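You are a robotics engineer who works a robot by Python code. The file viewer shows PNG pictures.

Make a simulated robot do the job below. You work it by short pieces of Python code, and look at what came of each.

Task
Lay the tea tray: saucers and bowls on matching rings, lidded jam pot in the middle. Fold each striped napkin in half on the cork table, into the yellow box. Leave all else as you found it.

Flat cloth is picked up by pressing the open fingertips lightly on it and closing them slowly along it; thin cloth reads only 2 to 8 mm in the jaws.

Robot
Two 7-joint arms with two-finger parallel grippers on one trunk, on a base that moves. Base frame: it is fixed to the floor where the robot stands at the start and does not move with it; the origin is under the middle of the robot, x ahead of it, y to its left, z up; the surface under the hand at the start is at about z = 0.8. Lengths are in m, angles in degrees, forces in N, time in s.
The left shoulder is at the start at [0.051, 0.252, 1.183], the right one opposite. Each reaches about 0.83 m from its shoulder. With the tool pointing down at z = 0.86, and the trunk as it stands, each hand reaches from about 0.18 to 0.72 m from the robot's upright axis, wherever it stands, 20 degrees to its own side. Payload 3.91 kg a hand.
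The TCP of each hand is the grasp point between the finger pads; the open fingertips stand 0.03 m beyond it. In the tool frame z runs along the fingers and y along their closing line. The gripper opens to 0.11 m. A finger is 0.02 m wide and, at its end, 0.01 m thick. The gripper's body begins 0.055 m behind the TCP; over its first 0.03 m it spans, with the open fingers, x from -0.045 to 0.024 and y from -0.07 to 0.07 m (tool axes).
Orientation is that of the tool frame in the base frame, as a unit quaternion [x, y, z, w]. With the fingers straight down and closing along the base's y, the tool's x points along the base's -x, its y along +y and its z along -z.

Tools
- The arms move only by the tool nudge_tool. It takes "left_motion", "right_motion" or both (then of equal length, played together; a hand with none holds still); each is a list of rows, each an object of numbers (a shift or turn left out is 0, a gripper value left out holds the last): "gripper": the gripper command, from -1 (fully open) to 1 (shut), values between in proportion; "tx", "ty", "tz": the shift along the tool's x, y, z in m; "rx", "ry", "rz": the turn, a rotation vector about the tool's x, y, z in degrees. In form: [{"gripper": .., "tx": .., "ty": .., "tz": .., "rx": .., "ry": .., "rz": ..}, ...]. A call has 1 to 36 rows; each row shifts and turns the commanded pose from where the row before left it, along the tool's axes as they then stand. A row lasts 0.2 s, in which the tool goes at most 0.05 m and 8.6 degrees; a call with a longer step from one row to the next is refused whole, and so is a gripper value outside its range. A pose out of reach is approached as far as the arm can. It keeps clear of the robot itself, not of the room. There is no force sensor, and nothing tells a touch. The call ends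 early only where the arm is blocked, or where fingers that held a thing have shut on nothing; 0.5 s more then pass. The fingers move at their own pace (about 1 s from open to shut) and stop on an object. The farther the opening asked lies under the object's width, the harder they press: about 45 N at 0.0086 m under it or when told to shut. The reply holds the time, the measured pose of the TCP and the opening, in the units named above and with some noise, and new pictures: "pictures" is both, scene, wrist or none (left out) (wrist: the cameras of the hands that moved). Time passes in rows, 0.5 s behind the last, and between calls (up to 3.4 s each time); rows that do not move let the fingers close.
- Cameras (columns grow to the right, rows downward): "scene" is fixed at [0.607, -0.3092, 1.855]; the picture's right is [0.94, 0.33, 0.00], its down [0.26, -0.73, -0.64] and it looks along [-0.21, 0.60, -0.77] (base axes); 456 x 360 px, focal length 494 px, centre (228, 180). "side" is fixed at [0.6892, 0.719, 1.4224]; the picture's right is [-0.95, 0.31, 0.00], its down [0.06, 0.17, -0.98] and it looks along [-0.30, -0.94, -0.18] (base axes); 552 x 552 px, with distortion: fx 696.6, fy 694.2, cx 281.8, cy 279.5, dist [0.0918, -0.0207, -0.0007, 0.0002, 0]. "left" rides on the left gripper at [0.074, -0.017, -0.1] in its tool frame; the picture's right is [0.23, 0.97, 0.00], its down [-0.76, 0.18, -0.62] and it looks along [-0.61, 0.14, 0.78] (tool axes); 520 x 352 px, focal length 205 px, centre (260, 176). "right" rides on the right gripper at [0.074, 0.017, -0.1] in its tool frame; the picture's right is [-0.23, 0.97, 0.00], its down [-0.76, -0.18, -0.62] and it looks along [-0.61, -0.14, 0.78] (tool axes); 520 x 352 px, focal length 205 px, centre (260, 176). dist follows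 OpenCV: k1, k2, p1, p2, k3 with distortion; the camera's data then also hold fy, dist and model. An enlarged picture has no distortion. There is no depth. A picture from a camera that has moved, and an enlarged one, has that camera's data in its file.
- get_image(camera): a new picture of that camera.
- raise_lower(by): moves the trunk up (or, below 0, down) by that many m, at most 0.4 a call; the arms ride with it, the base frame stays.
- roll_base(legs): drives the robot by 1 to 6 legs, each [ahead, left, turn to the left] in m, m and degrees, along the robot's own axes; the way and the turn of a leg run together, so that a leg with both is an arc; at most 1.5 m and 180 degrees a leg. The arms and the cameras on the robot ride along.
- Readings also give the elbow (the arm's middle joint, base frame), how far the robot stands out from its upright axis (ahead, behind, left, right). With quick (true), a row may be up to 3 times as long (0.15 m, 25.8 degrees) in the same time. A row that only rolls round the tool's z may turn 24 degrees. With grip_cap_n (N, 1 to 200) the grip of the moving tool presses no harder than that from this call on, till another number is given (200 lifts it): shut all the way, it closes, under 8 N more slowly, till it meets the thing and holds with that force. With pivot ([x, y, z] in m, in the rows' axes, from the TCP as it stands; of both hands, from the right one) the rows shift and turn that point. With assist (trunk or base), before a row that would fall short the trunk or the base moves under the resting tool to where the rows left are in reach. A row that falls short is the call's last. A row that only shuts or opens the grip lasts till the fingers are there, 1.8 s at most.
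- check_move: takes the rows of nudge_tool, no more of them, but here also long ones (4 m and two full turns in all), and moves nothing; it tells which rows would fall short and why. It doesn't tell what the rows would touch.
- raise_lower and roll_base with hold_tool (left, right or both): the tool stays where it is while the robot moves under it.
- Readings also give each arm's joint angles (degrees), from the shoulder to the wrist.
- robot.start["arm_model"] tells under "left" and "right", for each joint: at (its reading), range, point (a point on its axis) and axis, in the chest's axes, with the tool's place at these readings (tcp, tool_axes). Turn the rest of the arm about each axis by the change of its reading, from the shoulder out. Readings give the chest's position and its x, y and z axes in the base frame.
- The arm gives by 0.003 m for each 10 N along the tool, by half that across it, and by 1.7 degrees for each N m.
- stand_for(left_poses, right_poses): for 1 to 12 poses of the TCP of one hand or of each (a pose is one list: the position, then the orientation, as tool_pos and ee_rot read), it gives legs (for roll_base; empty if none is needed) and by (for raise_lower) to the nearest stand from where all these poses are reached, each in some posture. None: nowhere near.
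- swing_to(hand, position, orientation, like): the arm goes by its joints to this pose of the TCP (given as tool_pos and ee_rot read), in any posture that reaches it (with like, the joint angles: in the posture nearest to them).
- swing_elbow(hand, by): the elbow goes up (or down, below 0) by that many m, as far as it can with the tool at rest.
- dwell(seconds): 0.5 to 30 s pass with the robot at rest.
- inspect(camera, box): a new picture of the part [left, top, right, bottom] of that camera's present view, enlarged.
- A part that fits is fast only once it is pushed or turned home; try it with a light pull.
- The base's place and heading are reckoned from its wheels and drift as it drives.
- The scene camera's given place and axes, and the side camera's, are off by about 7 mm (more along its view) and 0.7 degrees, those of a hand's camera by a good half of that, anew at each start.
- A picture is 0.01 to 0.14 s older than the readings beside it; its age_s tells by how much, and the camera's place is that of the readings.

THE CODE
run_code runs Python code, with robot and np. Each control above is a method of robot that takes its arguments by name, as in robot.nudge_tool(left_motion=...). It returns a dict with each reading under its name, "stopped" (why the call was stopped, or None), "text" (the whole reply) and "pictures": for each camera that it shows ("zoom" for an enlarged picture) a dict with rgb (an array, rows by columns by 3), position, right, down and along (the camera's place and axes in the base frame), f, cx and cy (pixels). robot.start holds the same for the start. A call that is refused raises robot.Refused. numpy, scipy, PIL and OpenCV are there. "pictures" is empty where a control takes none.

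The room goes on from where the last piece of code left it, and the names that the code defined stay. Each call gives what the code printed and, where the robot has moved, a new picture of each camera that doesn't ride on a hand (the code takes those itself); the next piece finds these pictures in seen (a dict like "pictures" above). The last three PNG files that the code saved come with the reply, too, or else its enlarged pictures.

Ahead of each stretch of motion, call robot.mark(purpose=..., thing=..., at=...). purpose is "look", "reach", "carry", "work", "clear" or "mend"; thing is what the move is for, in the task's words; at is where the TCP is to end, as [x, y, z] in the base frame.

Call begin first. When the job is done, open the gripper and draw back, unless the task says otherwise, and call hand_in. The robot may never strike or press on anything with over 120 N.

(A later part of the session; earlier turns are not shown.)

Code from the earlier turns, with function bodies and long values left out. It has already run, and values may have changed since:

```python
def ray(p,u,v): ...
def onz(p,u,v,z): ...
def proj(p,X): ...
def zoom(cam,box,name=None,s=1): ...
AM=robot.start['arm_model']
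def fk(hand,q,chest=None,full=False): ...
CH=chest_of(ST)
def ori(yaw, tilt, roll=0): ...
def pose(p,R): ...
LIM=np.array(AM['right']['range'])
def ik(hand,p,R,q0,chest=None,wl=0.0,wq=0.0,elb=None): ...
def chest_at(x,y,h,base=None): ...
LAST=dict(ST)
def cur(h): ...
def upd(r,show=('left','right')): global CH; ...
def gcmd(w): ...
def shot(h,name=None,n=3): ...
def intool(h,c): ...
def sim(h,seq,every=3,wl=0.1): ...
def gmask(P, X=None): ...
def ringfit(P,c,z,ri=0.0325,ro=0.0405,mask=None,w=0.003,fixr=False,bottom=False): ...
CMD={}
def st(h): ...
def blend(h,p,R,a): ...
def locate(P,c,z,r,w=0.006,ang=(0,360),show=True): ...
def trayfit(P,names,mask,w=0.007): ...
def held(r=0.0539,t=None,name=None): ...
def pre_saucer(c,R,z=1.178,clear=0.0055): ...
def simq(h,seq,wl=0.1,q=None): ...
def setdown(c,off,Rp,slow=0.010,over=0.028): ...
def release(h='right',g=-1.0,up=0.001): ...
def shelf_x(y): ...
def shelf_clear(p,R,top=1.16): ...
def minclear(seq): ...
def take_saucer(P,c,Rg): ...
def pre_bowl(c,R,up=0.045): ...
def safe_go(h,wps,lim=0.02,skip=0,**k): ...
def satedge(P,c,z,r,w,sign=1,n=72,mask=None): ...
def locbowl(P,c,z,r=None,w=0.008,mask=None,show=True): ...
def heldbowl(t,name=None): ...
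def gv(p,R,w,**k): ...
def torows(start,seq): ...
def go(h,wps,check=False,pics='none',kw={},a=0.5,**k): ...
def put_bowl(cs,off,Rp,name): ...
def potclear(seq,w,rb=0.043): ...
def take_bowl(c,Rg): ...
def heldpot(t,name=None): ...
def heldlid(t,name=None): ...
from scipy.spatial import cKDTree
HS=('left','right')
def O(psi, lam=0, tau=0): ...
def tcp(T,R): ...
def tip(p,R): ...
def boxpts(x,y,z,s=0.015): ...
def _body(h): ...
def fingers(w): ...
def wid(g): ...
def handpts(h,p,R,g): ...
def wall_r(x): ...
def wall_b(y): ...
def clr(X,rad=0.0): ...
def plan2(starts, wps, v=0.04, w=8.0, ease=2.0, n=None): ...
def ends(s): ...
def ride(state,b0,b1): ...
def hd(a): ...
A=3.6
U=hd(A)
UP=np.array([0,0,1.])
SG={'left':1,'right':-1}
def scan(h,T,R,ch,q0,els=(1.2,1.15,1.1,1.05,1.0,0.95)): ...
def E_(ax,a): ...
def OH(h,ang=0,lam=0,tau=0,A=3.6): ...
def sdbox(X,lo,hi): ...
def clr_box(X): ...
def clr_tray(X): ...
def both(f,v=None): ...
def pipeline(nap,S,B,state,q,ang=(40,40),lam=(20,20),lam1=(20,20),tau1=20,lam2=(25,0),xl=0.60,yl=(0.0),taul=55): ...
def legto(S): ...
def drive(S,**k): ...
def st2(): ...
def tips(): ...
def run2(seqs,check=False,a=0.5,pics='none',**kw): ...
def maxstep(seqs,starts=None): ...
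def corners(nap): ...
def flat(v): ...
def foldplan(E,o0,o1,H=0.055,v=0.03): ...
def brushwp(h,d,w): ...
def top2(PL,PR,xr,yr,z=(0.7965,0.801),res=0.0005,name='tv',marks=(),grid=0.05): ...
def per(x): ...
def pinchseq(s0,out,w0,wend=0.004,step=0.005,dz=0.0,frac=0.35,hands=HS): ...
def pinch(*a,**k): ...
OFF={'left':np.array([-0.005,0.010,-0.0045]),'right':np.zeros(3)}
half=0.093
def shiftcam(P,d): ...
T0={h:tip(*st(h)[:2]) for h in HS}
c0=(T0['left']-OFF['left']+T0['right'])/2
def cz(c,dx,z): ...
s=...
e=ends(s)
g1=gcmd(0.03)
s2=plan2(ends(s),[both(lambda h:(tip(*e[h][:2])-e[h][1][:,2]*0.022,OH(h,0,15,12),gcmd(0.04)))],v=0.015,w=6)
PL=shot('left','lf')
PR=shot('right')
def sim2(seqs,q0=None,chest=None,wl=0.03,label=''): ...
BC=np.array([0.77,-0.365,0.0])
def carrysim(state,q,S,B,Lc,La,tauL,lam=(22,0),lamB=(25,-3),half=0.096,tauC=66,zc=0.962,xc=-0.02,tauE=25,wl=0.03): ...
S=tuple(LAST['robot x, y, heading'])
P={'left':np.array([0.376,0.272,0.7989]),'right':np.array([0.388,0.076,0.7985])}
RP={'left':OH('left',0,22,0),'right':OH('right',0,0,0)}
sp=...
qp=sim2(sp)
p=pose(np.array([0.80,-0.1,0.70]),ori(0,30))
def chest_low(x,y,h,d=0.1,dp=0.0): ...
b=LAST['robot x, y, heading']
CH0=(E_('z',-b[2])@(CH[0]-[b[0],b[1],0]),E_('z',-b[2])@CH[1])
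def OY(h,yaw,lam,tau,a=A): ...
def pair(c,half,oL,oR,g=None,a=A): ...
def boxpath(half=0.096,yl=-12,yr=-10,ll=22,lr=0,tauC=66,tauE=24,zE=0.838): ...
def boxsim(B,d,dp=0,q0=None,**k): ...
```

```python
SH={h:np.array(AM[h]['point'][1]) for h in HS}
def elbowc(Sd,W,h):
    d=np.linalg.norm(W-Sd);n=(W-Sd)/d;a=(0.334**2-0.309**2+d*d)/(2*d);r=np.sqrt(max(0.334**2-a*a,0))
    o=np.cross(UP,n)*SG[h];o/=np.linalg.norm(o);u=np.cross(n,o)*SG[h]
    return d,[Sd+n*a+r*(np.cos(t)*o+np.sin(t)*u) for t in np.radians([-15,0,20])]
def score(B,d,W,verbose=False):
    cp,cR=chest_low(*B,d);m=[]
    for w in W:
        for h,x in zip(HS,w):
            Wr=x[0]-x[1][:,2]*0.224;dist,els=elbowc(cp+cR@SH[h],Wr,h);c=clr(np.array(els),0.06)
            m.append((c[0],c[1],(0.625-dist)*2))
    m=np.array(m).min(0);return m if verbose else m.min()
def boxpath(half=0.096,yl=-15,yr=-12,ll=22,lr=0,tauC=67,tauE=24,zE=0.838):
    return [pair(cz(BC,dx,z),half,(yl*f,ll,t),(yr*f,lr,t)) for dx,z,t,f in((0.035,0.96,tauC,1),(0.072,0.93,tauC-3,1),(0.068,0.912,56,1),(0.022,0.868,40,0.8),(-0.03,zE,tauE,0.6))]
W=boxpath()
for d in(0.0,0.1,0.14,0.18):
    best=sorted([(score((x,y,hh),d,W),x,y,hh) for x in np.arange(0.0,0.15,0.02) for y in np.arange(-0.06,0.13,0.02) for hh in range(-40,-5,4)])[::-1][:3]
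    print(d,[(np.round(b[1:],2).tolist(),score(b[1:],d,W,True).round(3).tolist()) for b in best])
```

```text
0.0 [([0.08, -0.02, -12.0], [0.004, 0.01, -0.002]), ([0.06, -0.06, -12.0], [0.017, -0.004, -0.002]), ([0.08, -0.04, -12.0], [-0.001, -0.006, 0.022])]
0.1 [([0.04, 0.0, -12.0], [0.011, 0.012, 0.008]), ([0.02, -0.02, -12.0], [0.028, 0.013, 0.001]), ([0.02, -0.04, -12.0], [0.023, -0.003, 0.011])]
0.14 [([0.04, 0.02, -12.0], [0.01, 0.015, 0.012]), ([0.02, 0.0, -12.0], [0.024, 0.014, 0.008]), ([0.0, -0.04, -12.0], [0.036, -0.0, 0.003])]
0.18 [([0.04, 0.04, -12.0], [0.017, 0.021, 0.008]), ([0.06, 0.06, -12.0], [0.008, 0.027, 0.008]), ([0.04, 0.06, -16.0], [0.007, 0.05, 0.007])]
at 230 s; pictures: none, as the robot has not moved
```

```python
from scipy.optimize import minimize
def elbowc(Sd,W,h,sw=(-10,0,15)):
    d=np.linalg.norm(W-Sd);n=(W-Sd)/d;a=(0.334**2-0.309**2+d*d)/(2*d);r=np.sqrt(max(0.334**2-a*a,0))
    o=np.cross(UP,n)*SG[h];o/=np.linalg.norm(o);u=np.cross(n,o)*SG[h]
    return d,[Sd+n*a+r*(np.cos(t)*o+np.sin(t)*u) for t in np.radians(sw)]
def score(B,d,W,verbose=False):
    cp,cR=chest_low(*B,d);m=[]
    for w in W:
        for h,x in zip(HS,w):
            Wr=x[0]-x[1][:,2]*0.224;dist,els=elbowc(cp+cR@SH[h],Wr,h);c=clr(np.array(els),0.055)
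            m.append((c[0],c[1],(0.63-dist)*2))
    m=np.array(m).min(0);return m if verbose else m.min()
BC=np.array([0.77,-0.36,0.0])
for d in(0.0,0.12,0.18):
  for yl,yr,ll,lr in((-15,-12,22,0),(-30,-25,22,0),(-30,-25,22,-10),(-40,-30,20,-10)):
    W=boxpath(yl=yl,yr=yr,ll=ll,lr=lr);best=None
    for x0 in([0.05,0.02,-0.12],[0.08,0.08,-0.22]):
        o=minimize(lambda x:-score((min(x[0],0.14),x[1],x[2]*100),d,W),x0,method='Nelder-Mead',options=dict(maxfev=150,initial_simplex=np.array(x0)+np.vstack([np.zeros(3),np.eye(3)*0.03])))
        if best is None or o.fun<best.fun:best=o
    x=best.x;hh=min(cKDTree(handpts('left',tcp(*w[0][:2]),w[0][1],1)).query(handpts('right',tcp(*w[1][:2]),w[1][1],1))[0].min() for w in W)
    cb=min(clr_box(handpts(h,tcp(*x_[:2]),x_[1],gcmd(0.03))) for h,x_ in zip(HS,W[-1]))
    print(d,(yl,yr,ll,lr),x.round(3),score((min(x[0],0.14),x[1],x[2]*100),d,W,True).round(3),'hh %.3f box %.3f'%(hh,cb))
Ps=robot.get_image(camera='side')['pictures']['side'];e=np.array(LAST['right_elbow']);uv=proj(Ps,e)[0];print(uv,np.linalg.norm(e-Ps['position']))
zoom('side',[int(uv[0])-70,int(uv[1])-70,int(uv[0])+70,int(uv[1])+70],'z1',1)
```

```text
0.0 (-15, -12, 22, 0) [ 0.069 -0.033 -0.122] [0.015 0.015 0.015] hh 0.054 box 0.003
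0.0 (-30, -25, 22, 0) [ 0.064 -0.072 -0.115] [0.014 0.014 0.014] hh 0.051 box 0.002
0.0 (-30, -25, 22, -10) [ 0.07  -0.092 -0.09 ] [0.019 0.019 0.019] hh 0.040 box 0.002
0.0 (-40, -30, 20, -10) [ 0.076 -0.106 -0.09 ] [0.013 0.013 0.013] hh 0.045 box 0.002
0.12 (-15, -12, 22, 0) [ 0.026  0.001 -0.126] [0.024 0.024 0.024] hh 0.054 box 0.003
0.12 (-30, -25, 22, 0) [ 0.017 -0.035 -0.122] [0.025 0.026 0.024] hh 0.051 box 0.002
0.12 (-30, -25, 22, -10) [ 0.043 -0.028 -0.078] [0.02 0.02 0.02] hh 0.040 box 0.002
0.12 (-40, -30, 20, -10) [ 0.027 -0.072 -0.099] [0.023 0.023 0.023] hh 0.045 box 0.002
0.18 (-15, -12, 22, 0) [ 0.021  0.025 -0.135] [0.032 0.032 0.032] hh 0.054 box 0.003
0.18 (-30, -25, 22, 0) [ 0.009 -0.009 -0.13 ] [0.033 0.034 0.033] hh 0.051 box 0.002
0.18 (-30, -25, 22, -10) [ 0.011 -0.027 -0.11 ] [0.036 0.039 0.036] hh 0.040 box 0.002
0.18 (-40, -30, 20, -10) [ 0.04  -0.011 -0.088] [0.024 0.024 0.024] hh 0.045 box 0.002
[302.5607 310.0978] 1.0839247621491077
at 230 s; pictures: z1.png
```

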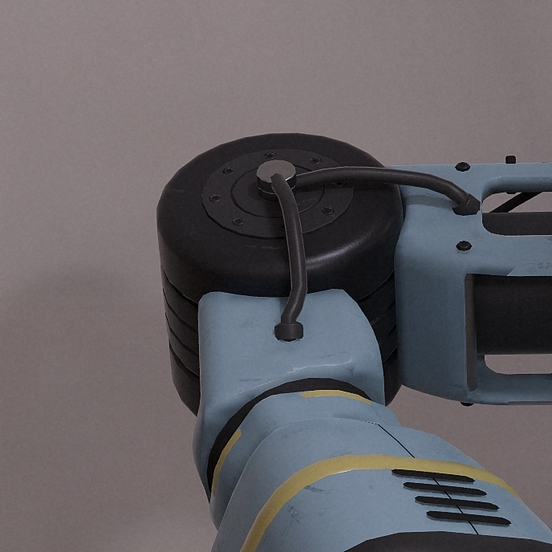

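```python
robot.mark(purpose='reach',thing='green striped napkin',at=[0.388,0.076,0.833])
r=robot.raise_lower(by=-0.15,hold_tool='both');upd(r);CMD.clear()
print(r['text'])
b=LAST['robot x, y, heading'];CH1=(E_('z',-b[2])@(CH[0]-[b[0],b[1],0]),E_('z',-b[2])@CH[1]);print(CH1,[CH1[0]+CH1[1]@SH[h] for h in HS],tips())
```

```text
t=232.7 stopped=None base=[-0.045, 0.1129, 5.0] chest=[0.0243, 0.1206, 1.0435]
 left p=[0.3724 0.286  0.8783] tilt=19.3 yaw=-86.1 open=0.0401 elbow=[0.2289, 0.6149, 1.128] q=[ 149   47 -113  132  -90   59   -8]
 right p=[0.3906 0.0619 0.8821] tilt=19.3 yaw=93.4 open=0.0401 elbow=[0.345, -0.297, 1.095] q=[138  40 -99 130 -95  68   2]
time: 232.7
left_tool_pos: [0.3724, 0.286, 0.8783]
left_ee_rot: [0.711, -0.683, 0.167, 0.012]
left_opening: 0.0401
left_joint angles: [149.1, 46.6, -112.8, 132.2, -90.2, 59.1, -7.8]
left_elbow: [0.2289, 0.6149, 1.128]
right_tool_pos: [0.3906, 0.0619, 0.8821]
right_ee_rot: [0.666, 0.727, 0.166, -0.023]
right_opening: 0.0401
right_joint angles: [138.2, 40.1, -99.4, 130.2, -94.6, 68.0, 2.0]
right_elbow: [0.345, -0.297, 1.095]
trunk travel left (down, up): [-0.292, 0.222]
robot x, y, heading: [-0.045, 0.1129, 5.0]
stands out: [0.48, 0.32, 0.55, 0.51]
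chest position: [0.0243, 0.1206, 1.0435]
chest axes: [[0.8262, 0.0728, -0.5587], [-0.0878, 0.9961, 0.0], [0.5565, 0.0491, 0.8294]]
(array([0.0697, 0.0016, 1.0435]), array([[ 0.8294, -0.0007,  0.5587],
       [ 0.0005,  1.    ,  0.0004],
       [-0.5587,  0.    ,  0.8294]])) [array([0.0861, 0.2536, 1.0323]), array([ 0.0865, -0.2503,  1.0323])] {'left': array([0.3799, 0.2777, 0.8462]), 'right': array([0.397 , 0.0711, 0.85  ])}
at 233 s; pictures: scene, side
```

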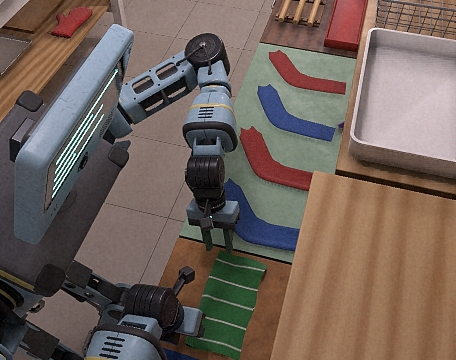

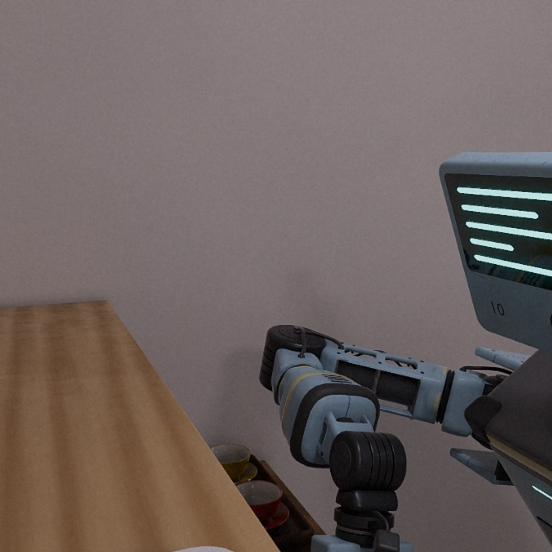

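```python
def chest_low(x,y,h,*a): Rz=E_('z',h);return Rz@CH1[0]+[x,y,0],Rz@CH1[1]
def chest_at(x,y,h): return chest_low(x,y,h)
W=boxpath(yl=-18,yr=-14,ll=20,lr=-3)
o=minimize(lambda x:-score((x[0],x[1],x[2]*100),0,W),[0.04,0.01,-0.13],method='Nelder-Mead',options=dict(maxfev=200,initial_simplex=np.array([0.04,0.01,-0.13])+np.vstack([np.zeros(3),np.eye(3)*0.03])));print(o.x,score((o.x[0],o.x[1],o.x[2]*100),0,W,True))
def liftplan(state,Lc,La,tauL,lam,half,yaw=(0,0),mid=None):
    T0={h:tip(*state[h][:2]) for h in HS};c0=(T0['left']-OFF['left']+T0['right'])/2;d=np.array(Lc)-c0
    m=c0+UP*0.095+d*[0.3,0.15,0] if mid is None else mid
    return plan2(state,[both(lambda h:(T0[h]+UP*0.02,None,None),0.02),pair(m,half,(0,lam[0],tauL*0.5),(0,lam[1],tauL*0.5))+(0.03,),pair(Lc,half,(yaw[0],lam[0],tauL),(yaw[1],lam[1],tauL),a=La)+(0.035,)],w=7.5)
def carrysim(state,q,S,B,Lc,La,tauL,W,lam=(20,0),half=0.096,yaw=(0,0),wl=0.03):
    s=liftplan(state,Lc,La,tauL,lam,half,yaw);q=sim2(s,q,chest_at(*S),wl,label='lift ');state=ride(ends(s),S,B)
    for f in(0.5,1):
        Bm=np.array(S)+f*(np.array(B)-S);z=ride(ends(s),S,Bm);el=[fk(h,q[h],chest_at(*Bm),True)[2][3] for h in HS]
        print('   ride',f,[tip(*z[h][:2]).round(3) for h in HS],[clr(handpts(h,*z[h])).round(3) for h in HS],[clr(e[None],0.055).round(3) for e in el])
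    s=plan2(state,W[:1]);q=sim2(s,q,chest_at(*B),wl,label='over ')
    s=plan2(ends(s),W[1:],v=0.025);q=sim2(s,q,chest_at(*B),wl,label='lay  ')
    return ends(s),q
S=tuple(LAST['robot x, y, heading'])
P={'left':np.array([0.376,0.272,0.7986]),'right':np.array([0.388,0.076,0.7985])};RP={'left':OH('left',0,20,0),'right':OH('right',0,0,0)}
sp=plan2(st2(),[both(lambda h:(P[h]+UP*0.02,RP[h],None),0.012),both(lambda h:(P[h]+UP*0.007,None,None),0.012),both(lambda h:(P[h],None,None),0.005)])
qp=sim2(sp)
for wl in(0.03,0.15): carrysim(ends(sp),qp,S,(0.04,0.01,-13),np.array([0.60,0.12,0.96]),A+12,60,W,yaw=(-12,-8),wl=wl)
```

```text
[ 0.0373 -0.0057 -0.1309] [0.029 0.029 0.029]
 l n=8 err 0.000 step 4 lim q4:12 d 0.32-0.35 hand[sh,wr,wb,box,tray][153 782 416 523 467] arm[sh,wr][157 852] end[ 139   47 -112  124  -81   56  -19] el[0.24 0.62 1.09]
 r n=8 err 0.000 step 4 lim q4:14 d 0.33-0.38 hand[sh,wr,wb,box,tray][147 528 415 331 250] arm[sh,wr][150 219] end[ 135   27 -104  117  -85   78    0] el[ 0.38 -0.23  1.08]
      hand-hand 0.044 hand-arm 0.111
lift  l n=13 err 0.000 step 7 lim q4:12 d 0.32-0.37 hand[sh,wr,wb,box,tray][ 75 726 279 461 437] arm[sh,wr][135 802] end[ 141   37 -104  120 -143   55    4] el[0.28 0.57 1.11]
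lift  r n=13 err 0.000 step 6 lim q4:18 d 0.35-0.40 hand[sh,wr,wb,box,tray][ 47 517 236 263 224] arm[sh,wr][ 99 225] end[ 145   38 -108  115 -139   68    0] el[ 0.34 -0.29  1.12]
      hand-hand 0.044 hand-arm 0.111
   ride 0.5 [array([0.621, 0.074, 0.956]), array([ 0.647, -0.128,  0.96 ])] [array([0.052, 0.591, 0.234]), array([0.045, 0.379, 0.224])] [array([0.111, 0.98 , 0.41 ]), array([0.229, 0.125, 0.529])]
   ride 1 [array([ 0.658, -0.076,  0.956]), array([ 0.652, -0.278,  0.96 ])] [array([0.042, 0.457, 0.206]), array([0.045, 0.236, 0.227])] [array([0.018, 0.854, 0.316]), array([0.268, 0.032, 0.567])]
over  l n=8 err 0.000 step 10 lim q5:19 d 0.38-0.58 hand[sh,wr,wb,box,tray][ 22 272  83  82 107] arm[sh,wr][  2 365] end[ 132    3 -104   63 -141   37   -8] el[0.5  0.15 1.07]
over  r n=8 err 0.000 step 9 lim q5:22 d 0.40-0.56 hand[sh,wr,wb,box,tray][20 56 80 86 70] arm[sh,wr][20 19] end[ 136   34 -111   68 -136   34  -21] el[ 0.31 -0.47  1.09]
      hand-hand 0.058 hand-arm 0.092
lay   l n=10 err 0.000 step 13 lim q2:13 d 0.58-0.62 hand[sh,wr,wb,box,tray][ 29 238  47   1  42] arm[sh,wr][ 16 322] end[124  -9 -93  39 -94  58 -39] el[0.48 0.08 1.03]
lay   r n=10 err 0.000 step 15 lim q5:28 d 0.57-0.62 hand[sh,wr,wb,box,tray][20 37 44 15 39] arm[sh,wr][24 43] end[ 129   25 -102   43  -87   64  -78] el[ 0.35 -0.43  1.05]
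      hand-hand 0.041 hand-arm 0.092
lift  l n=13 err 0.000 step 6 lim q4:12 d 0.32-0.37 hand[sh,wr,wb,box,tray][ 75 726 279 461 437] arm[sh,wr][135 802] end[ 126   38  -87  120 -143   63   -8] el[0.28 0.58 1.04]
lift  r n=13 err 0.000 step 6 lim q4:18 d 0.35-0.40 hand[sh,wr,wb,box,tray][ 47 517 236 263 224] arm[sh,wr][ 99 218] end[ 135   40  -96  115 -141   73   -7] el[ 0.35 -0.29  1.08]
      hand-hand 0.044 hand-arm 0.111
   ride 0.5 [array([0.621, 0.074, 0.956]), array([ 0.647, -0.128,  0.96 ])] [array([0.052, 0.591, 0.234]), array([0.045, 0.379, 0.224])] [array([0.122, 0.984, 0.403]), array([0.227, 0.117, 0.524])]
   ride 1 [array([ 0.658, -0.076,  0.956]), array([ 0.652, -0.278,  0.96 ])] [array([0.042, 0.457, 0.206]), array([0.045, 0.236, 0.227])] [array([0.048, 0.857, 0.308]), array([0.267, 0.023, 0.563])]
over  l n=8 err 0.000 step 10 lim q5:16 d 0.38-0.58 hand[sh,wr,wb,box,tray][ 22 272  83  82 107] arm[sh,wr][ 23 365] end[ 124    4  -89   63 -146   42  -19] el[0.5  0.15 1.03]
over  r n=8 err 0.000 step 9 lim q5:20 d 0.40-0.56 hand[sh,wr,wb,box,tray][20 56 80 86 70] arm[sh,wr][20 11] end[ 126   35  -91   68 -140   40  -32] el[ 0.31 -0.48  1.04]
      hand-hand 0.058 hand-arm 0.092
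lay   l n=10 err 0.000 step 10 lim q2:13 d 0.58-0.62 hand[sh,wr,wb,box,tray][ 29 238  47   1  42] arm[sh,wr][ 34 322] end[ 121   -9  -84   39 -103   62  -39] el[0.48 0.08 1.02]
lay   r n=10 err 0.000 step 11 lim q5:24 d 0.57-0.62 hand[sh,wr,wb,box,tray][20 37 44 15 39] arm[sh,wr][24 36] end[ 124   25  -86   43 -100   69  -78] el[ 0.35 -0.44  1.03]
      hand-hand 0.041 hand-arm 0.092
at 233 s; pictures: none, as the robot has not moved
```

```python
def press(P,RP,g=None,via=0.02,lo=0.0014,hi=0.0032,want=0.002):
    s=plan2(st2(),[both(lambda h:(P[h]+UP*via,RP[h],g),0.02),both(lambda h:(P[h]+UP*0.007,None,None),0.012),both(lambda h:(P[h],None,None),0.005)])
    r=run2(s,a=0.0);ez={h:cur(h)[0][2]-CMD[h][0][2] for h in HS};print('ez',ez);return ez
robot.mark(purpose='reach',thing='green striped napkin',at=[float(x) for x in tcp(P['right'],RP['right'])])
ez=press(P,RP)
zoom('left',[170,60,350,182],'z1',2);zoom('right',[175,60,355,182],'z2',2)
if all(0.0012<e<0.005 for e in ez.values()):
    r=pinch(-U,0.04,dz={h:ez[h]-0.002 for h in HS},frac={'left':0.28,'right':0.48})
    zoom('scene',[130,200,330,360],'z3',2)
```

```text
t=234.3 stopped=None base=[-0.0451, 0.1128, 5.0] chest=[0.0238, 0.1205, 1.044]
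 left p=[0.3753 0.2838 0.8316] tilt=20.0 yaw=-86.7 open=0.0398 elbow=[0.2412, 0.6161, 1.0889] q=[ 140   47 -113  124  -80   56  -20]
 right p=[0.3882 0.0754 0.834 ] tilt=0.3 yaw=93.7 open=0.0401 elbow=[0.3779, -0.2259, 1.0849] q=[ 135   27 -104  117  -85   78    0]
   left rows 7 err mm [0.  0.2 1.1] rot [ 0.03  0.16 -0.34] tip [0.3759 0.2722 0.7996]
   right rows 7 err mm [ 0.2 -0.6  1.5] rot [-0.24 -0.09  0.13] tip [0.3883 0.0753 0.8   ]
ez {'left': np.float64(0.0010504508932791534), 'right': np.float64(0.0014999999999999458)}
at 234 s; pictures: scene, side, z1.png, z2.png
```

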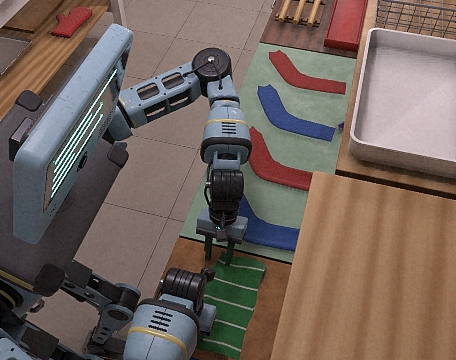

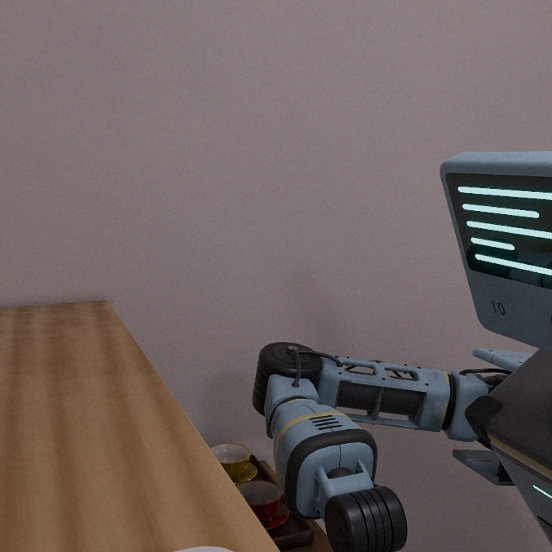

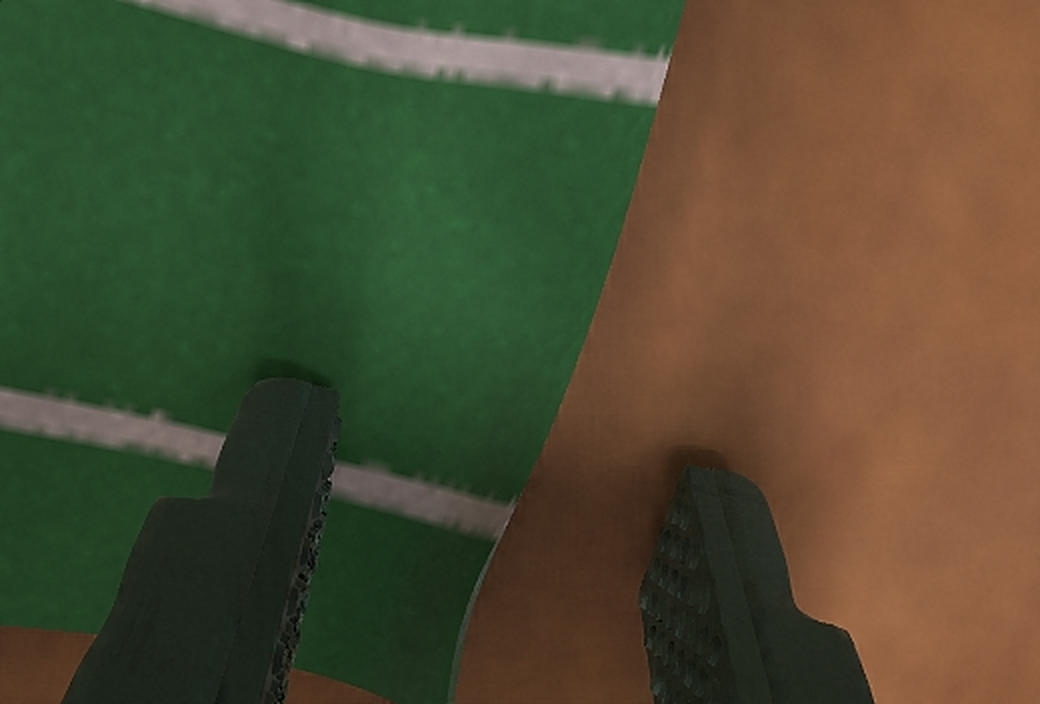

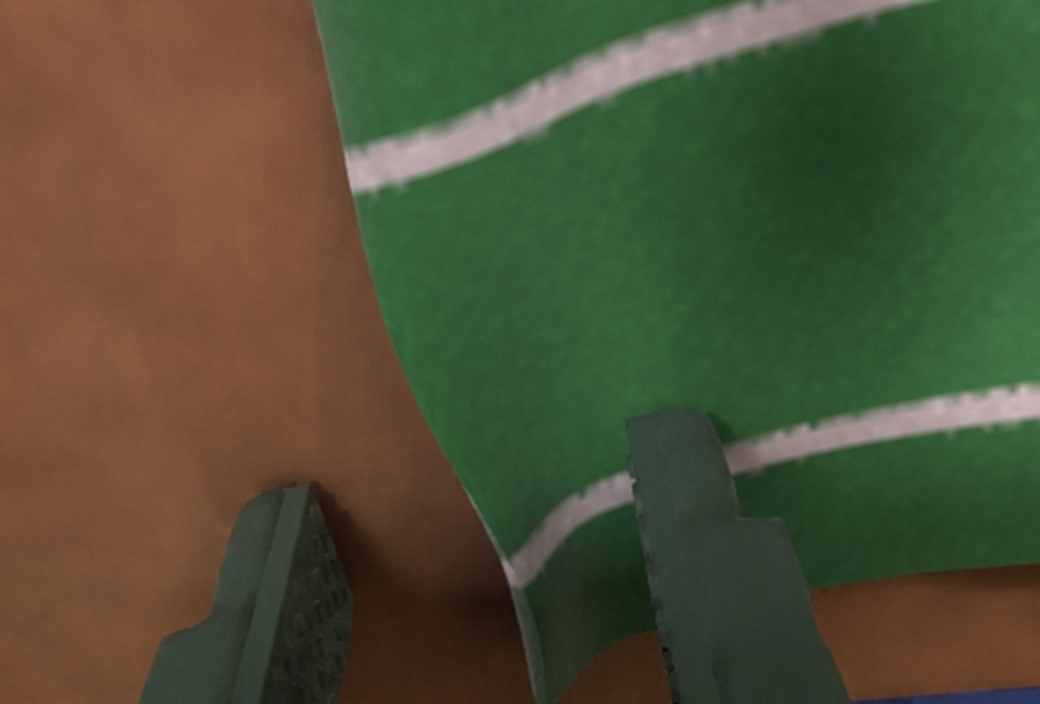

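```python
r=pinch(-U,0.04,dz={h:ez[h]-0.002 for h in HS},frac={'left':0.28,'right':0.48})
def holding(): return all(0.0008<LAST[h+'_opening']<0.009 for h in HS)
zoom('left',[170,60,350,182],'z1',2);zoom('right',[175,60,355,182],'z2',2)
print(holding(),tips())
T0=tips();print(np.linalg.norm(T0['left']-OFF['left']-T0['right']))
```

```text
t=236.2 stopped=None base=[-0.0451, 0.1129, 5.0] chest=[0.023, 0.1203, 1.0437]
 left p=[0.3847 0.2835 0.8316] tilt=20.3 yaw=-86.9 open=0.0019 elbow=[0.244, 0.6141, 1.0861] q=[ 139   46 -112  121  -79   56  -22]
 right p=[0.403  0.0775 0.834 ] tilt=0.7 yaw=93.9 open=0.0019 elbow=[0.3799, -0.223, 1.0829] q=[ 134   26 -103  114  -84   79   -3]
   left rows 9 err mm [-0.6 -0.7  2. ] rot [-0.29  0.29 -0.53] tip [0.3852 0.2717 0.7997]
   right rows 9 err mm [-2.2  0.4  2. ] rot [-0.58  0.39  0.29] tip [0.4028 0.0772 0.8   ]
True {'left': array([0.3852, 0.2717, 0.7997]), 'right': array([0.4028, 0.0772, 0.8   ])}
0.18504806010553548
at 236 s; pictures: scene, side, z1.png, z2.png
```

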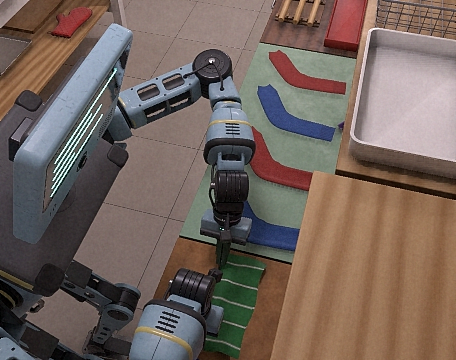

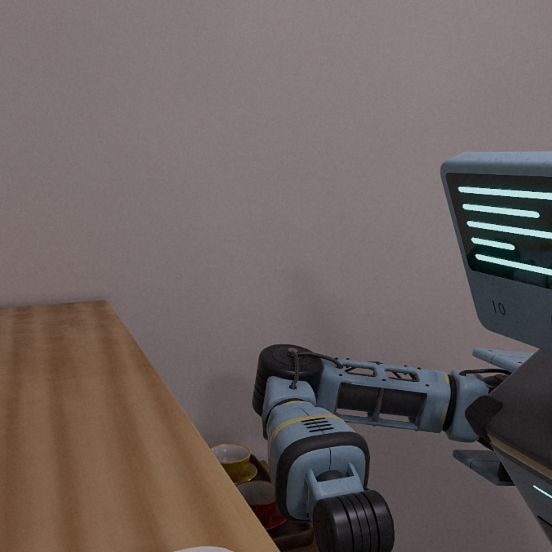

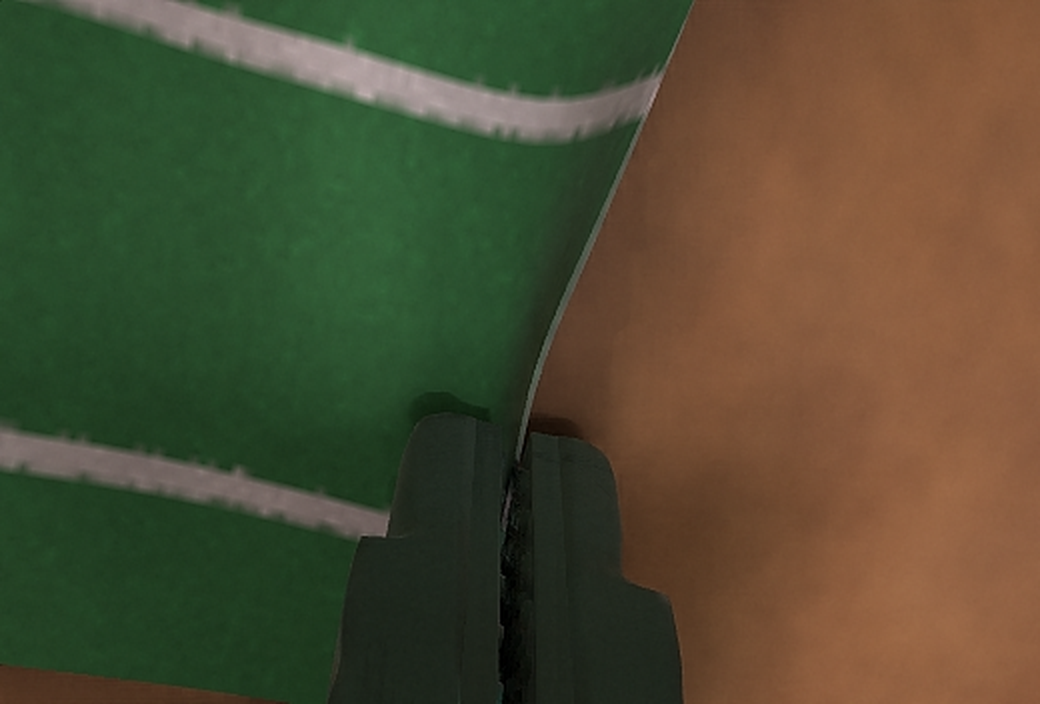

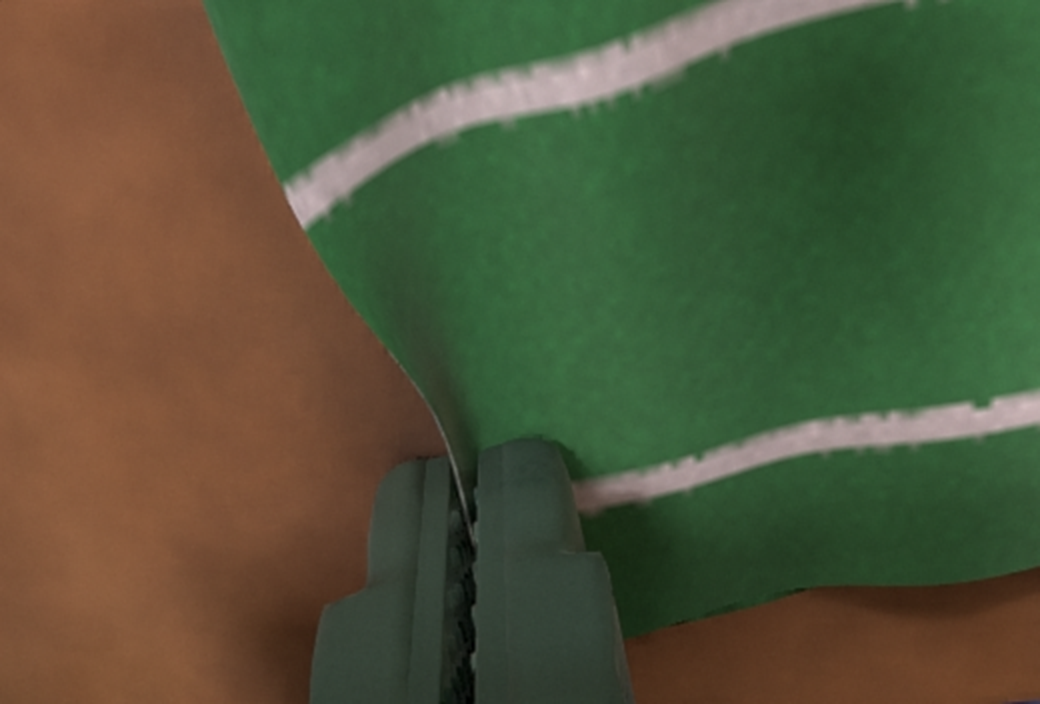

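```python
half=0.0905
s=liftplan(st2(),np.array([0.60,0.12,0.96]),A+12,60,(20,0),half,yaw=(-12,-8));q=sim2(s);maxstep(s)
robot.mark(purpose='carry',thing='green striped napkin',at=[0.72,-0.45,0.87])
r=run2(s)
PL=shot('left','lf');PR=shot('right','rt')
```

```text
l n=13 err 0.000 step 7 lim q4:14 d 0.33-0.38 hand[sh,wr,wb,box,tray][ 74 721 288 457 433] arm[sh,wr][134 797] end[ 141   36 -104  119 -143   55    4] el[0.28 0.57 1.11]
 r n=13 err 0.000 step 6 lim q4:20 d 0.36-0.40 hand[sh,wr,wb,box,tray][ 48 523 247 268 229] arm[sh,wr][100 229] end[ 145   37 -108  115 -139   68    0] el[ 0.34 -0.28  1.12]
      hand-hand 0.040 hand-arm 0.104
left max row 0.024 m 7.0 deg; right max row 0.030 m 7.0 deg; 
t=239.3 stopped=None base=[-0.0451, 0.1129, 5.0] chest=[0.0246, 0.1205, 1.0427]
 left p=[0.5429 0.2264 0.9694] tilt=61.5 yaw=-86.8 open=0.0019 elbow=[0.2769, 0.5649, 1.123] q=[ 144   35 -108  119 -142   53    6]
 right p=[0.5955 0.0291 0.9755] tilt=59.6 yaw=98.1 open=0.0022 elbow=[0.3439, -0.2811, 1.1311] q=[ 147   37 -110  115 -138   68    1]
   left rows 13 err mm [ 0.6 -0.6 -2.1] rot [ 0.02  0.48 -0.36] tip [0.571  0.2164 0.9532]
   right rows 13 err mm [ 0.3  0.2 -1.5] rot [-0.4   0.3  -0.14] tip [0.6246 0.0328 0.9583]
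at 243 s; pictures: scene, side, lf.png, rt.png
```

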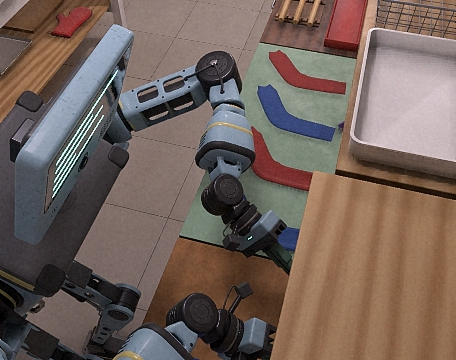

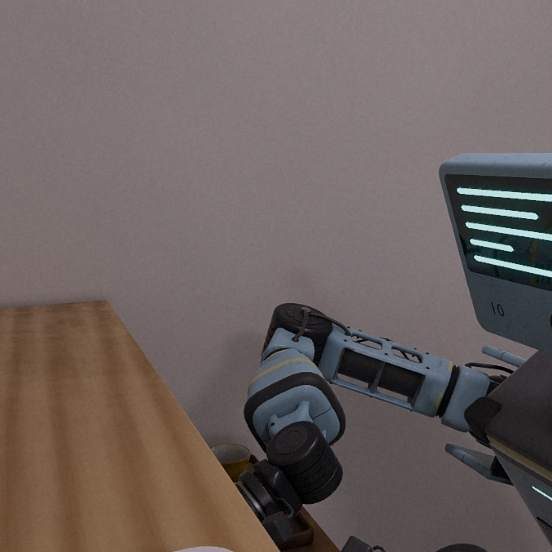

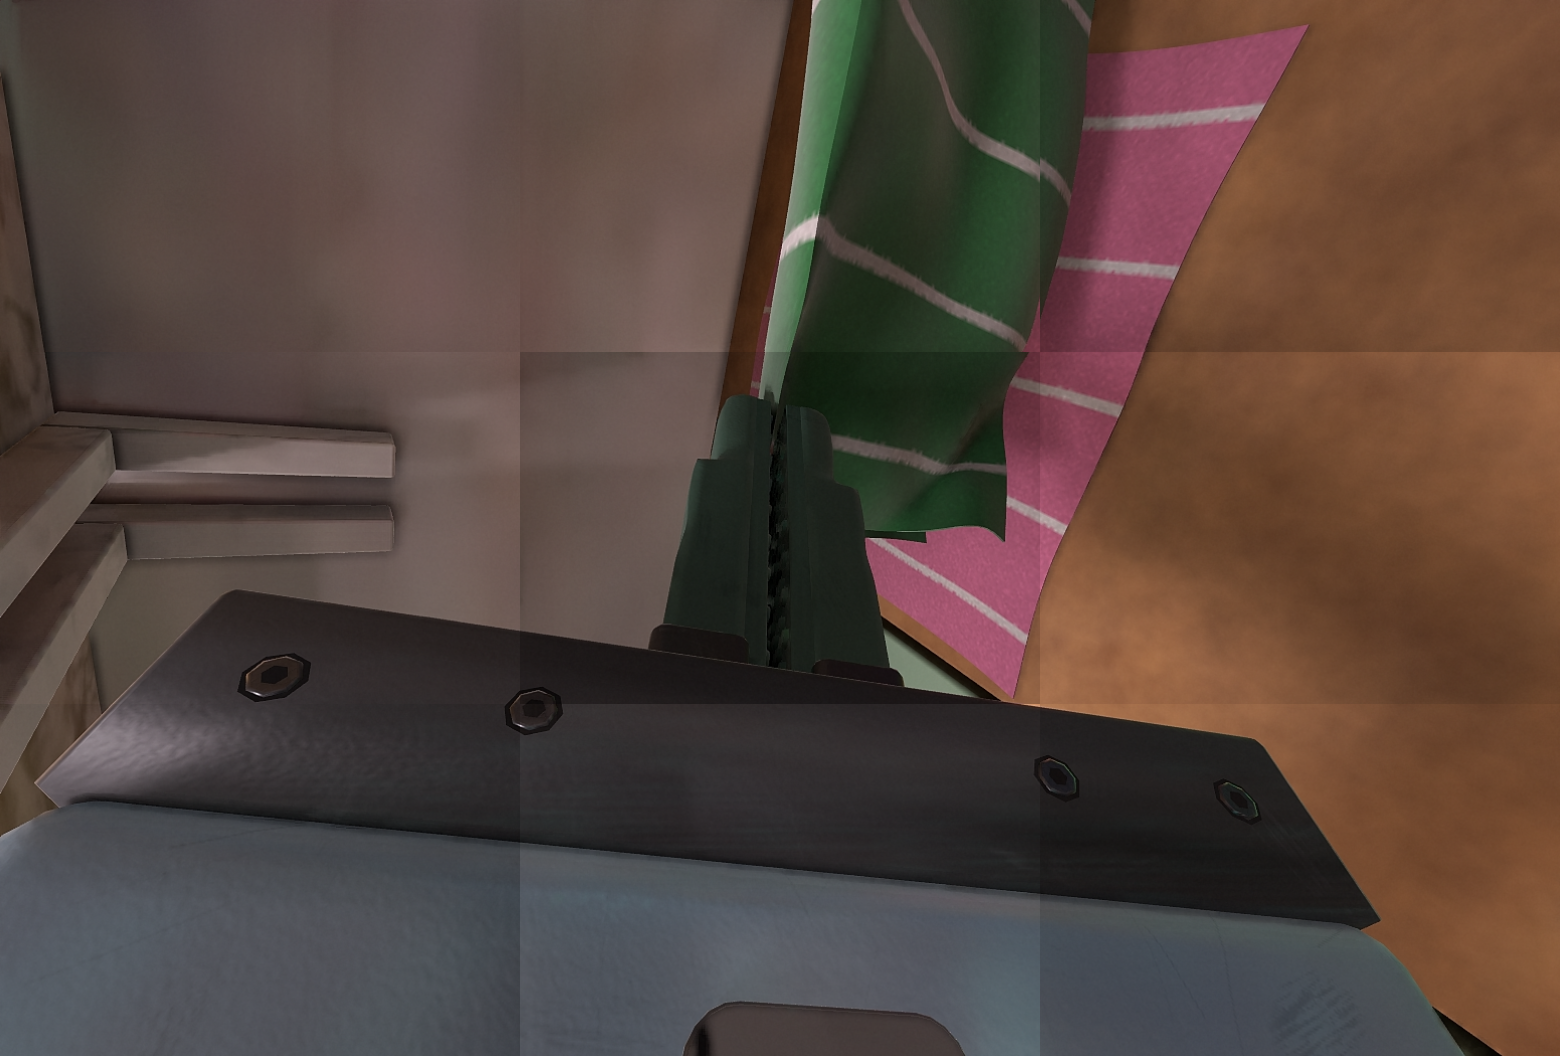

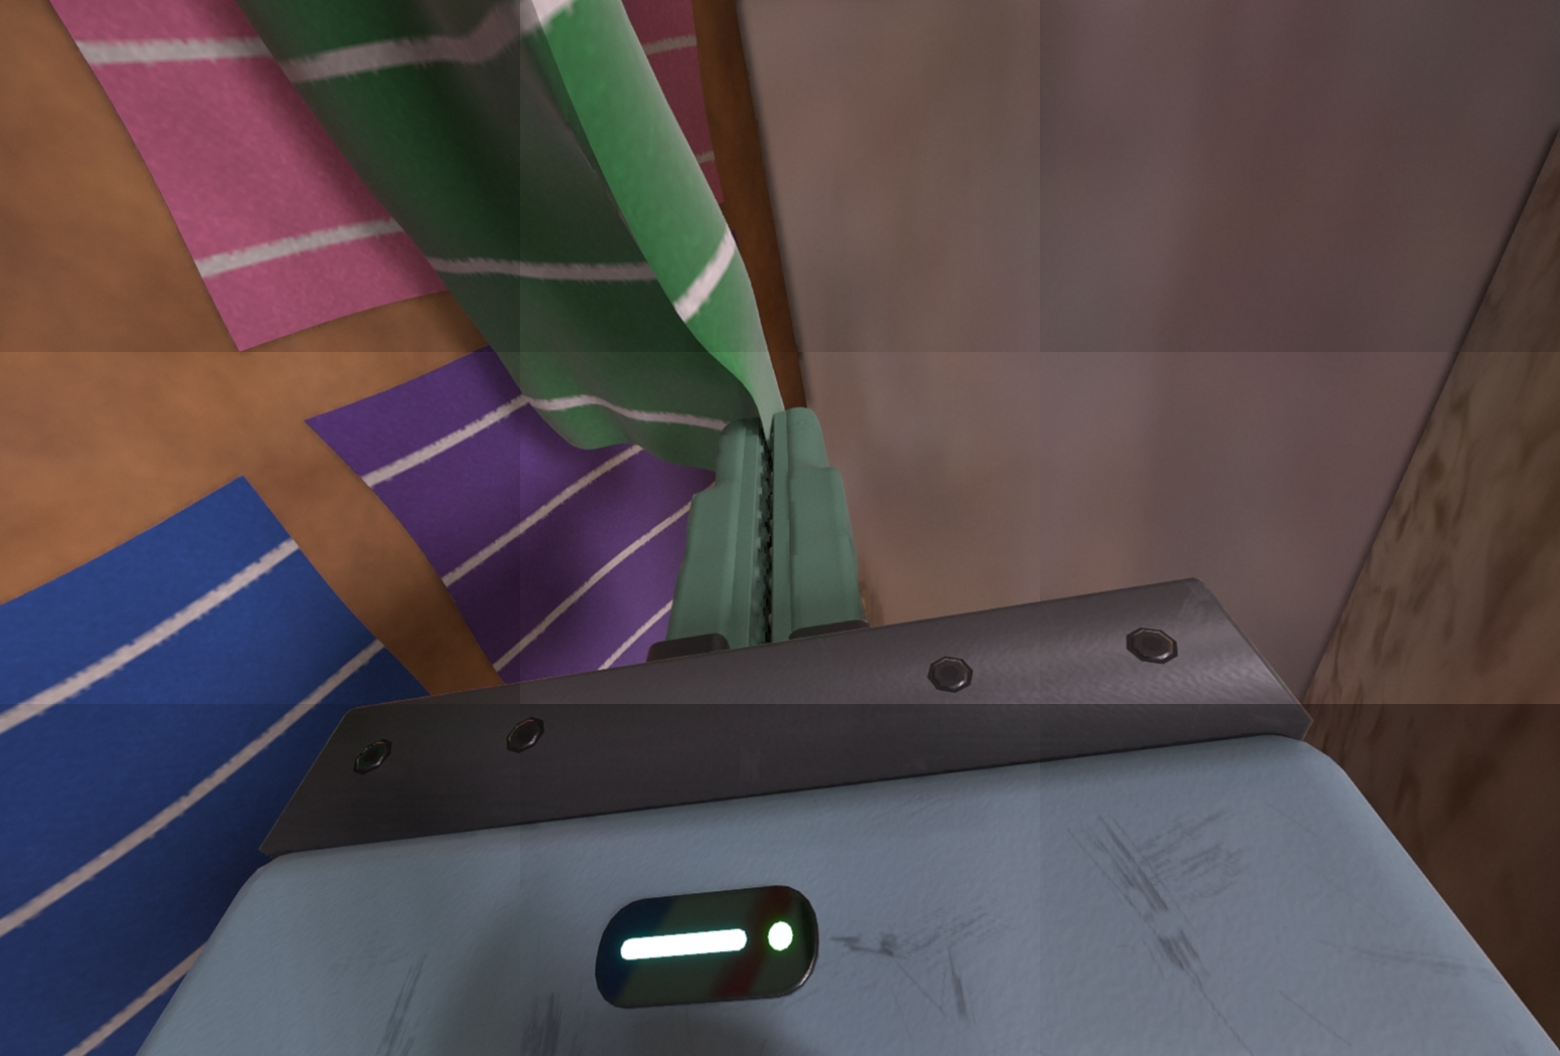

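```python
def onwall(P,u,v,dx=0.0):
    o,d=ray(P,u,v);t=(0.878+dx-0.058*o[1]-o[0])/(d[0]+0.058*d[1]);return o+t*d
print('table back R',onz(PR,738,0,0.8).round(3),onz(PR,806,400,0.8).round(3),'L',onz(PL,792,0,0.7955).round(3),onz(PL,718,410,0.7955).round(3))
print('shelf junction R',onwall(PR,1558,135).round(3),onwall(PR,1305,700).round(3),'L',onwall(PL,2,75).round(3),onwall(PL,50,400).round(3))
print('bracket 1 wall',[onwall(PL,*uv).round(3) for uv in((55,411),(393,432),(396,476))],'2',[onwall(PL,*uv).round(3) for uv in((395,505),(395,550))])
print('bracket 1 inner corner',[[onwall(PL,*uv,dx).round(3) for uv in((112,432),(116,470))] for dx in(-0.015,-0.025)])
zoom('left',[0,110,150,290],'z1',2)
print(Ps['position'],[ (y,proj(Ps,[0.7,y,1.11]).round()) for y in(-0.5,)])
```

```text
table back R [0.88  0.167 0.8  ] [ 0.892 -0.074  0.8  ] L [0.871 0.019 0.796] [0.855 0.28  0.796]
shelf junction R [0.875 0.056 1.143] [ 0.893 -0.257  1.145] L [0.867 0.184 1.135] [0.86  0.311 1.135]
bracket 1 wall [array([0.86 , 0.316, 1.134]), array([0.86 , 0.315, 1.004]), array([0.858, 0.342, 1.002])] 2 [array([0.857, 0.361, 1.002]), array([0.855, 0.39 , 1.002])]
bracket 1 inner corner [[array([0.844, 0.319, 1.114]), array([0.843, 0.337, 1.115])], [array([0.835, 0.316, 1.112]), array([0.834, 0.334, 1.113])]]
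[0.6892 0.719  1.4224] [(-0.5, array([[ 55., 335.]]))]
at 245 s; pictures: z1.png
```

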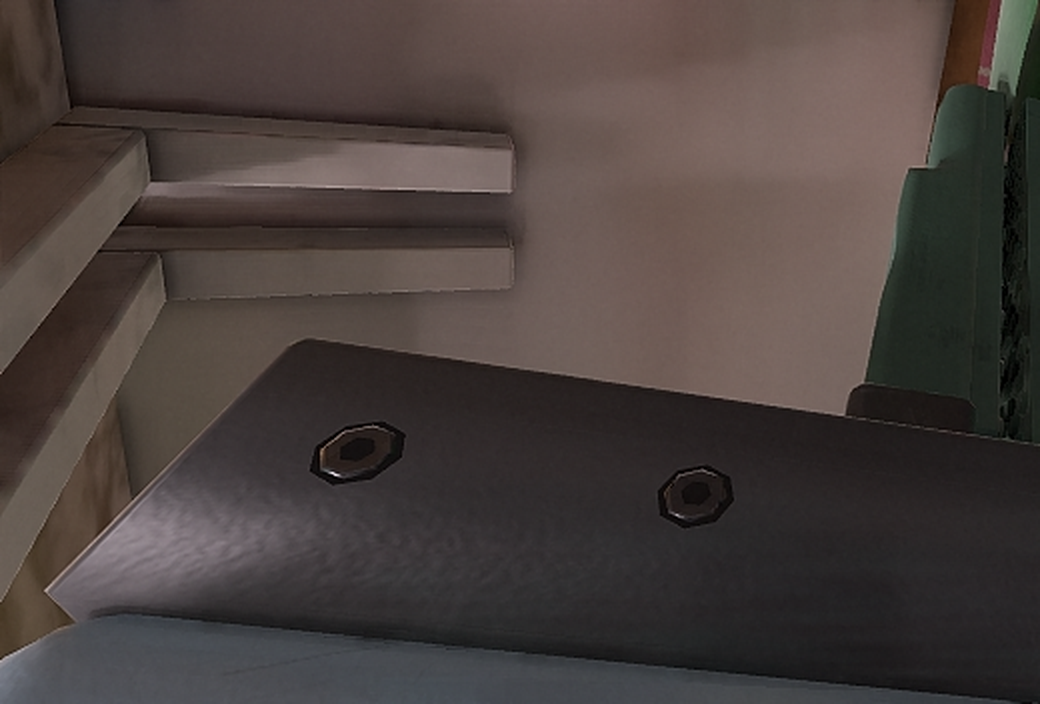

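```python
def clr(X,rad=0.0):
    yy=X[:,1]-0.063*(X[:,0]-0.86);und=np.where((yy>0.29)|(yy<-0.49),1.112,1.136)
    dx=shelf_x(X[:,1])-X[:,0];dz=np.maximum(X[:,2]-1.16,und-X[:,2])
    sh=np.where((dx>0)&(dz>0),np.hypot(dx,dz),np.maximum(dx,dz)).min()
    return np.array([sh,(X[:,1]-wall_r(X[:,0])).min(),(wall_b(X[:,1])-X[:,0]).min()])-rad
r=robot.swing_elbow(hand='left',by=-0.06);upd(r);CMD.clear()
B=(0.04,0.01,-13);S=tuple(LAST['robot x, y, heading'])
for f in(0.33,0.66,1):
    Bm=np.array(S)+f*(np.array(B)-S);z=ride(st2(),S,Bm);el=[fk(h,LAST[h+'_joint angles'],chest_at(*Bm),True)[2][3] for h in HS]
    print('   ride',f,[tip(*z[h][:2]).round(3) for h in HS],[clr(handpts(h,*z[h])).round(3) for h in HS],[clr(e[None],0.055).round(3) for e in el])
if holding():
    r=drive(B)
    PL=shot('left','lf');PR=shot('right','rt')
```

```text
t=245.9 stopped=None base=[-0.045, 0.1129, 5.0] chest=[0.0245, 0.1206, 1.0427]
 left p=[0.5428 0.2259 0.9702] tilt=61.7 yaw=-87.0 open=0.0019 elbow=[0.2839, 0.5739, 1.062] q=[ 130   37  -92  119 -142   61   -5]
 right p=[0.5953 0.0292 0.9757] tilt=59.6 yaw=98.1 open=0.0022 elbow=[0.3439, -0.2811, 1.1311] q=[ 147   37 -110  115 -138   68    1]
   ride 0.33 [array([0.606, 0.118, 0.954]), array([ 0.641, -0.07 ,  0.959])] [array([0.068, 0.631, 0.257]), array([0.058, 0.436, 0.237])] [array([0.141, 1.02 , 0.436]), array([0.215, 0.166, 0.515])]
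   ride 0.66 [array([0.635, 0.019, 0.954]), array([ 0.65 , -0.171,  0.959])] [array([0.061, 0.542, 0.233]), array([0.057, 0.339, 0.233])] [array([0.079, 0.939, 0.37 ]), array([0.238, 0.1  , 0.538])]
   ride 1 [array([ 0.658, -0.082,  0.954]), array([ 0.652, -0.273,  0.959])] [array([0.053, 0.451, 0.216]), array([0.057, 0.242, 0.236])] [array([0.024, 0.851, 0.307]), array([0.264, 0.038, 0.564])]
t=248.0 stopped=None base=[0.0447, 0.0115, -12.9] chest=[0.1082, -0.0052, 1.0424]
 left p=[ 0.634  -0.0639  0.9693] tilt=61.7 yaw=-104.8 open=0.0019 elbow=[0.494, 0.3469, 1.062] q=[ 130   37  -92  119 -143   60   -5]
 right p=[ 0.624  -0.2675  0.9756] tilt=59.8 yaw=80.2 open=0.0022 elbow=[0.2891, -0.4849, 1.1309] q=[ 147   37 -110  115 -138   68    1]
at 249 s; pictures: scene, side, lf.png, rt.png
```

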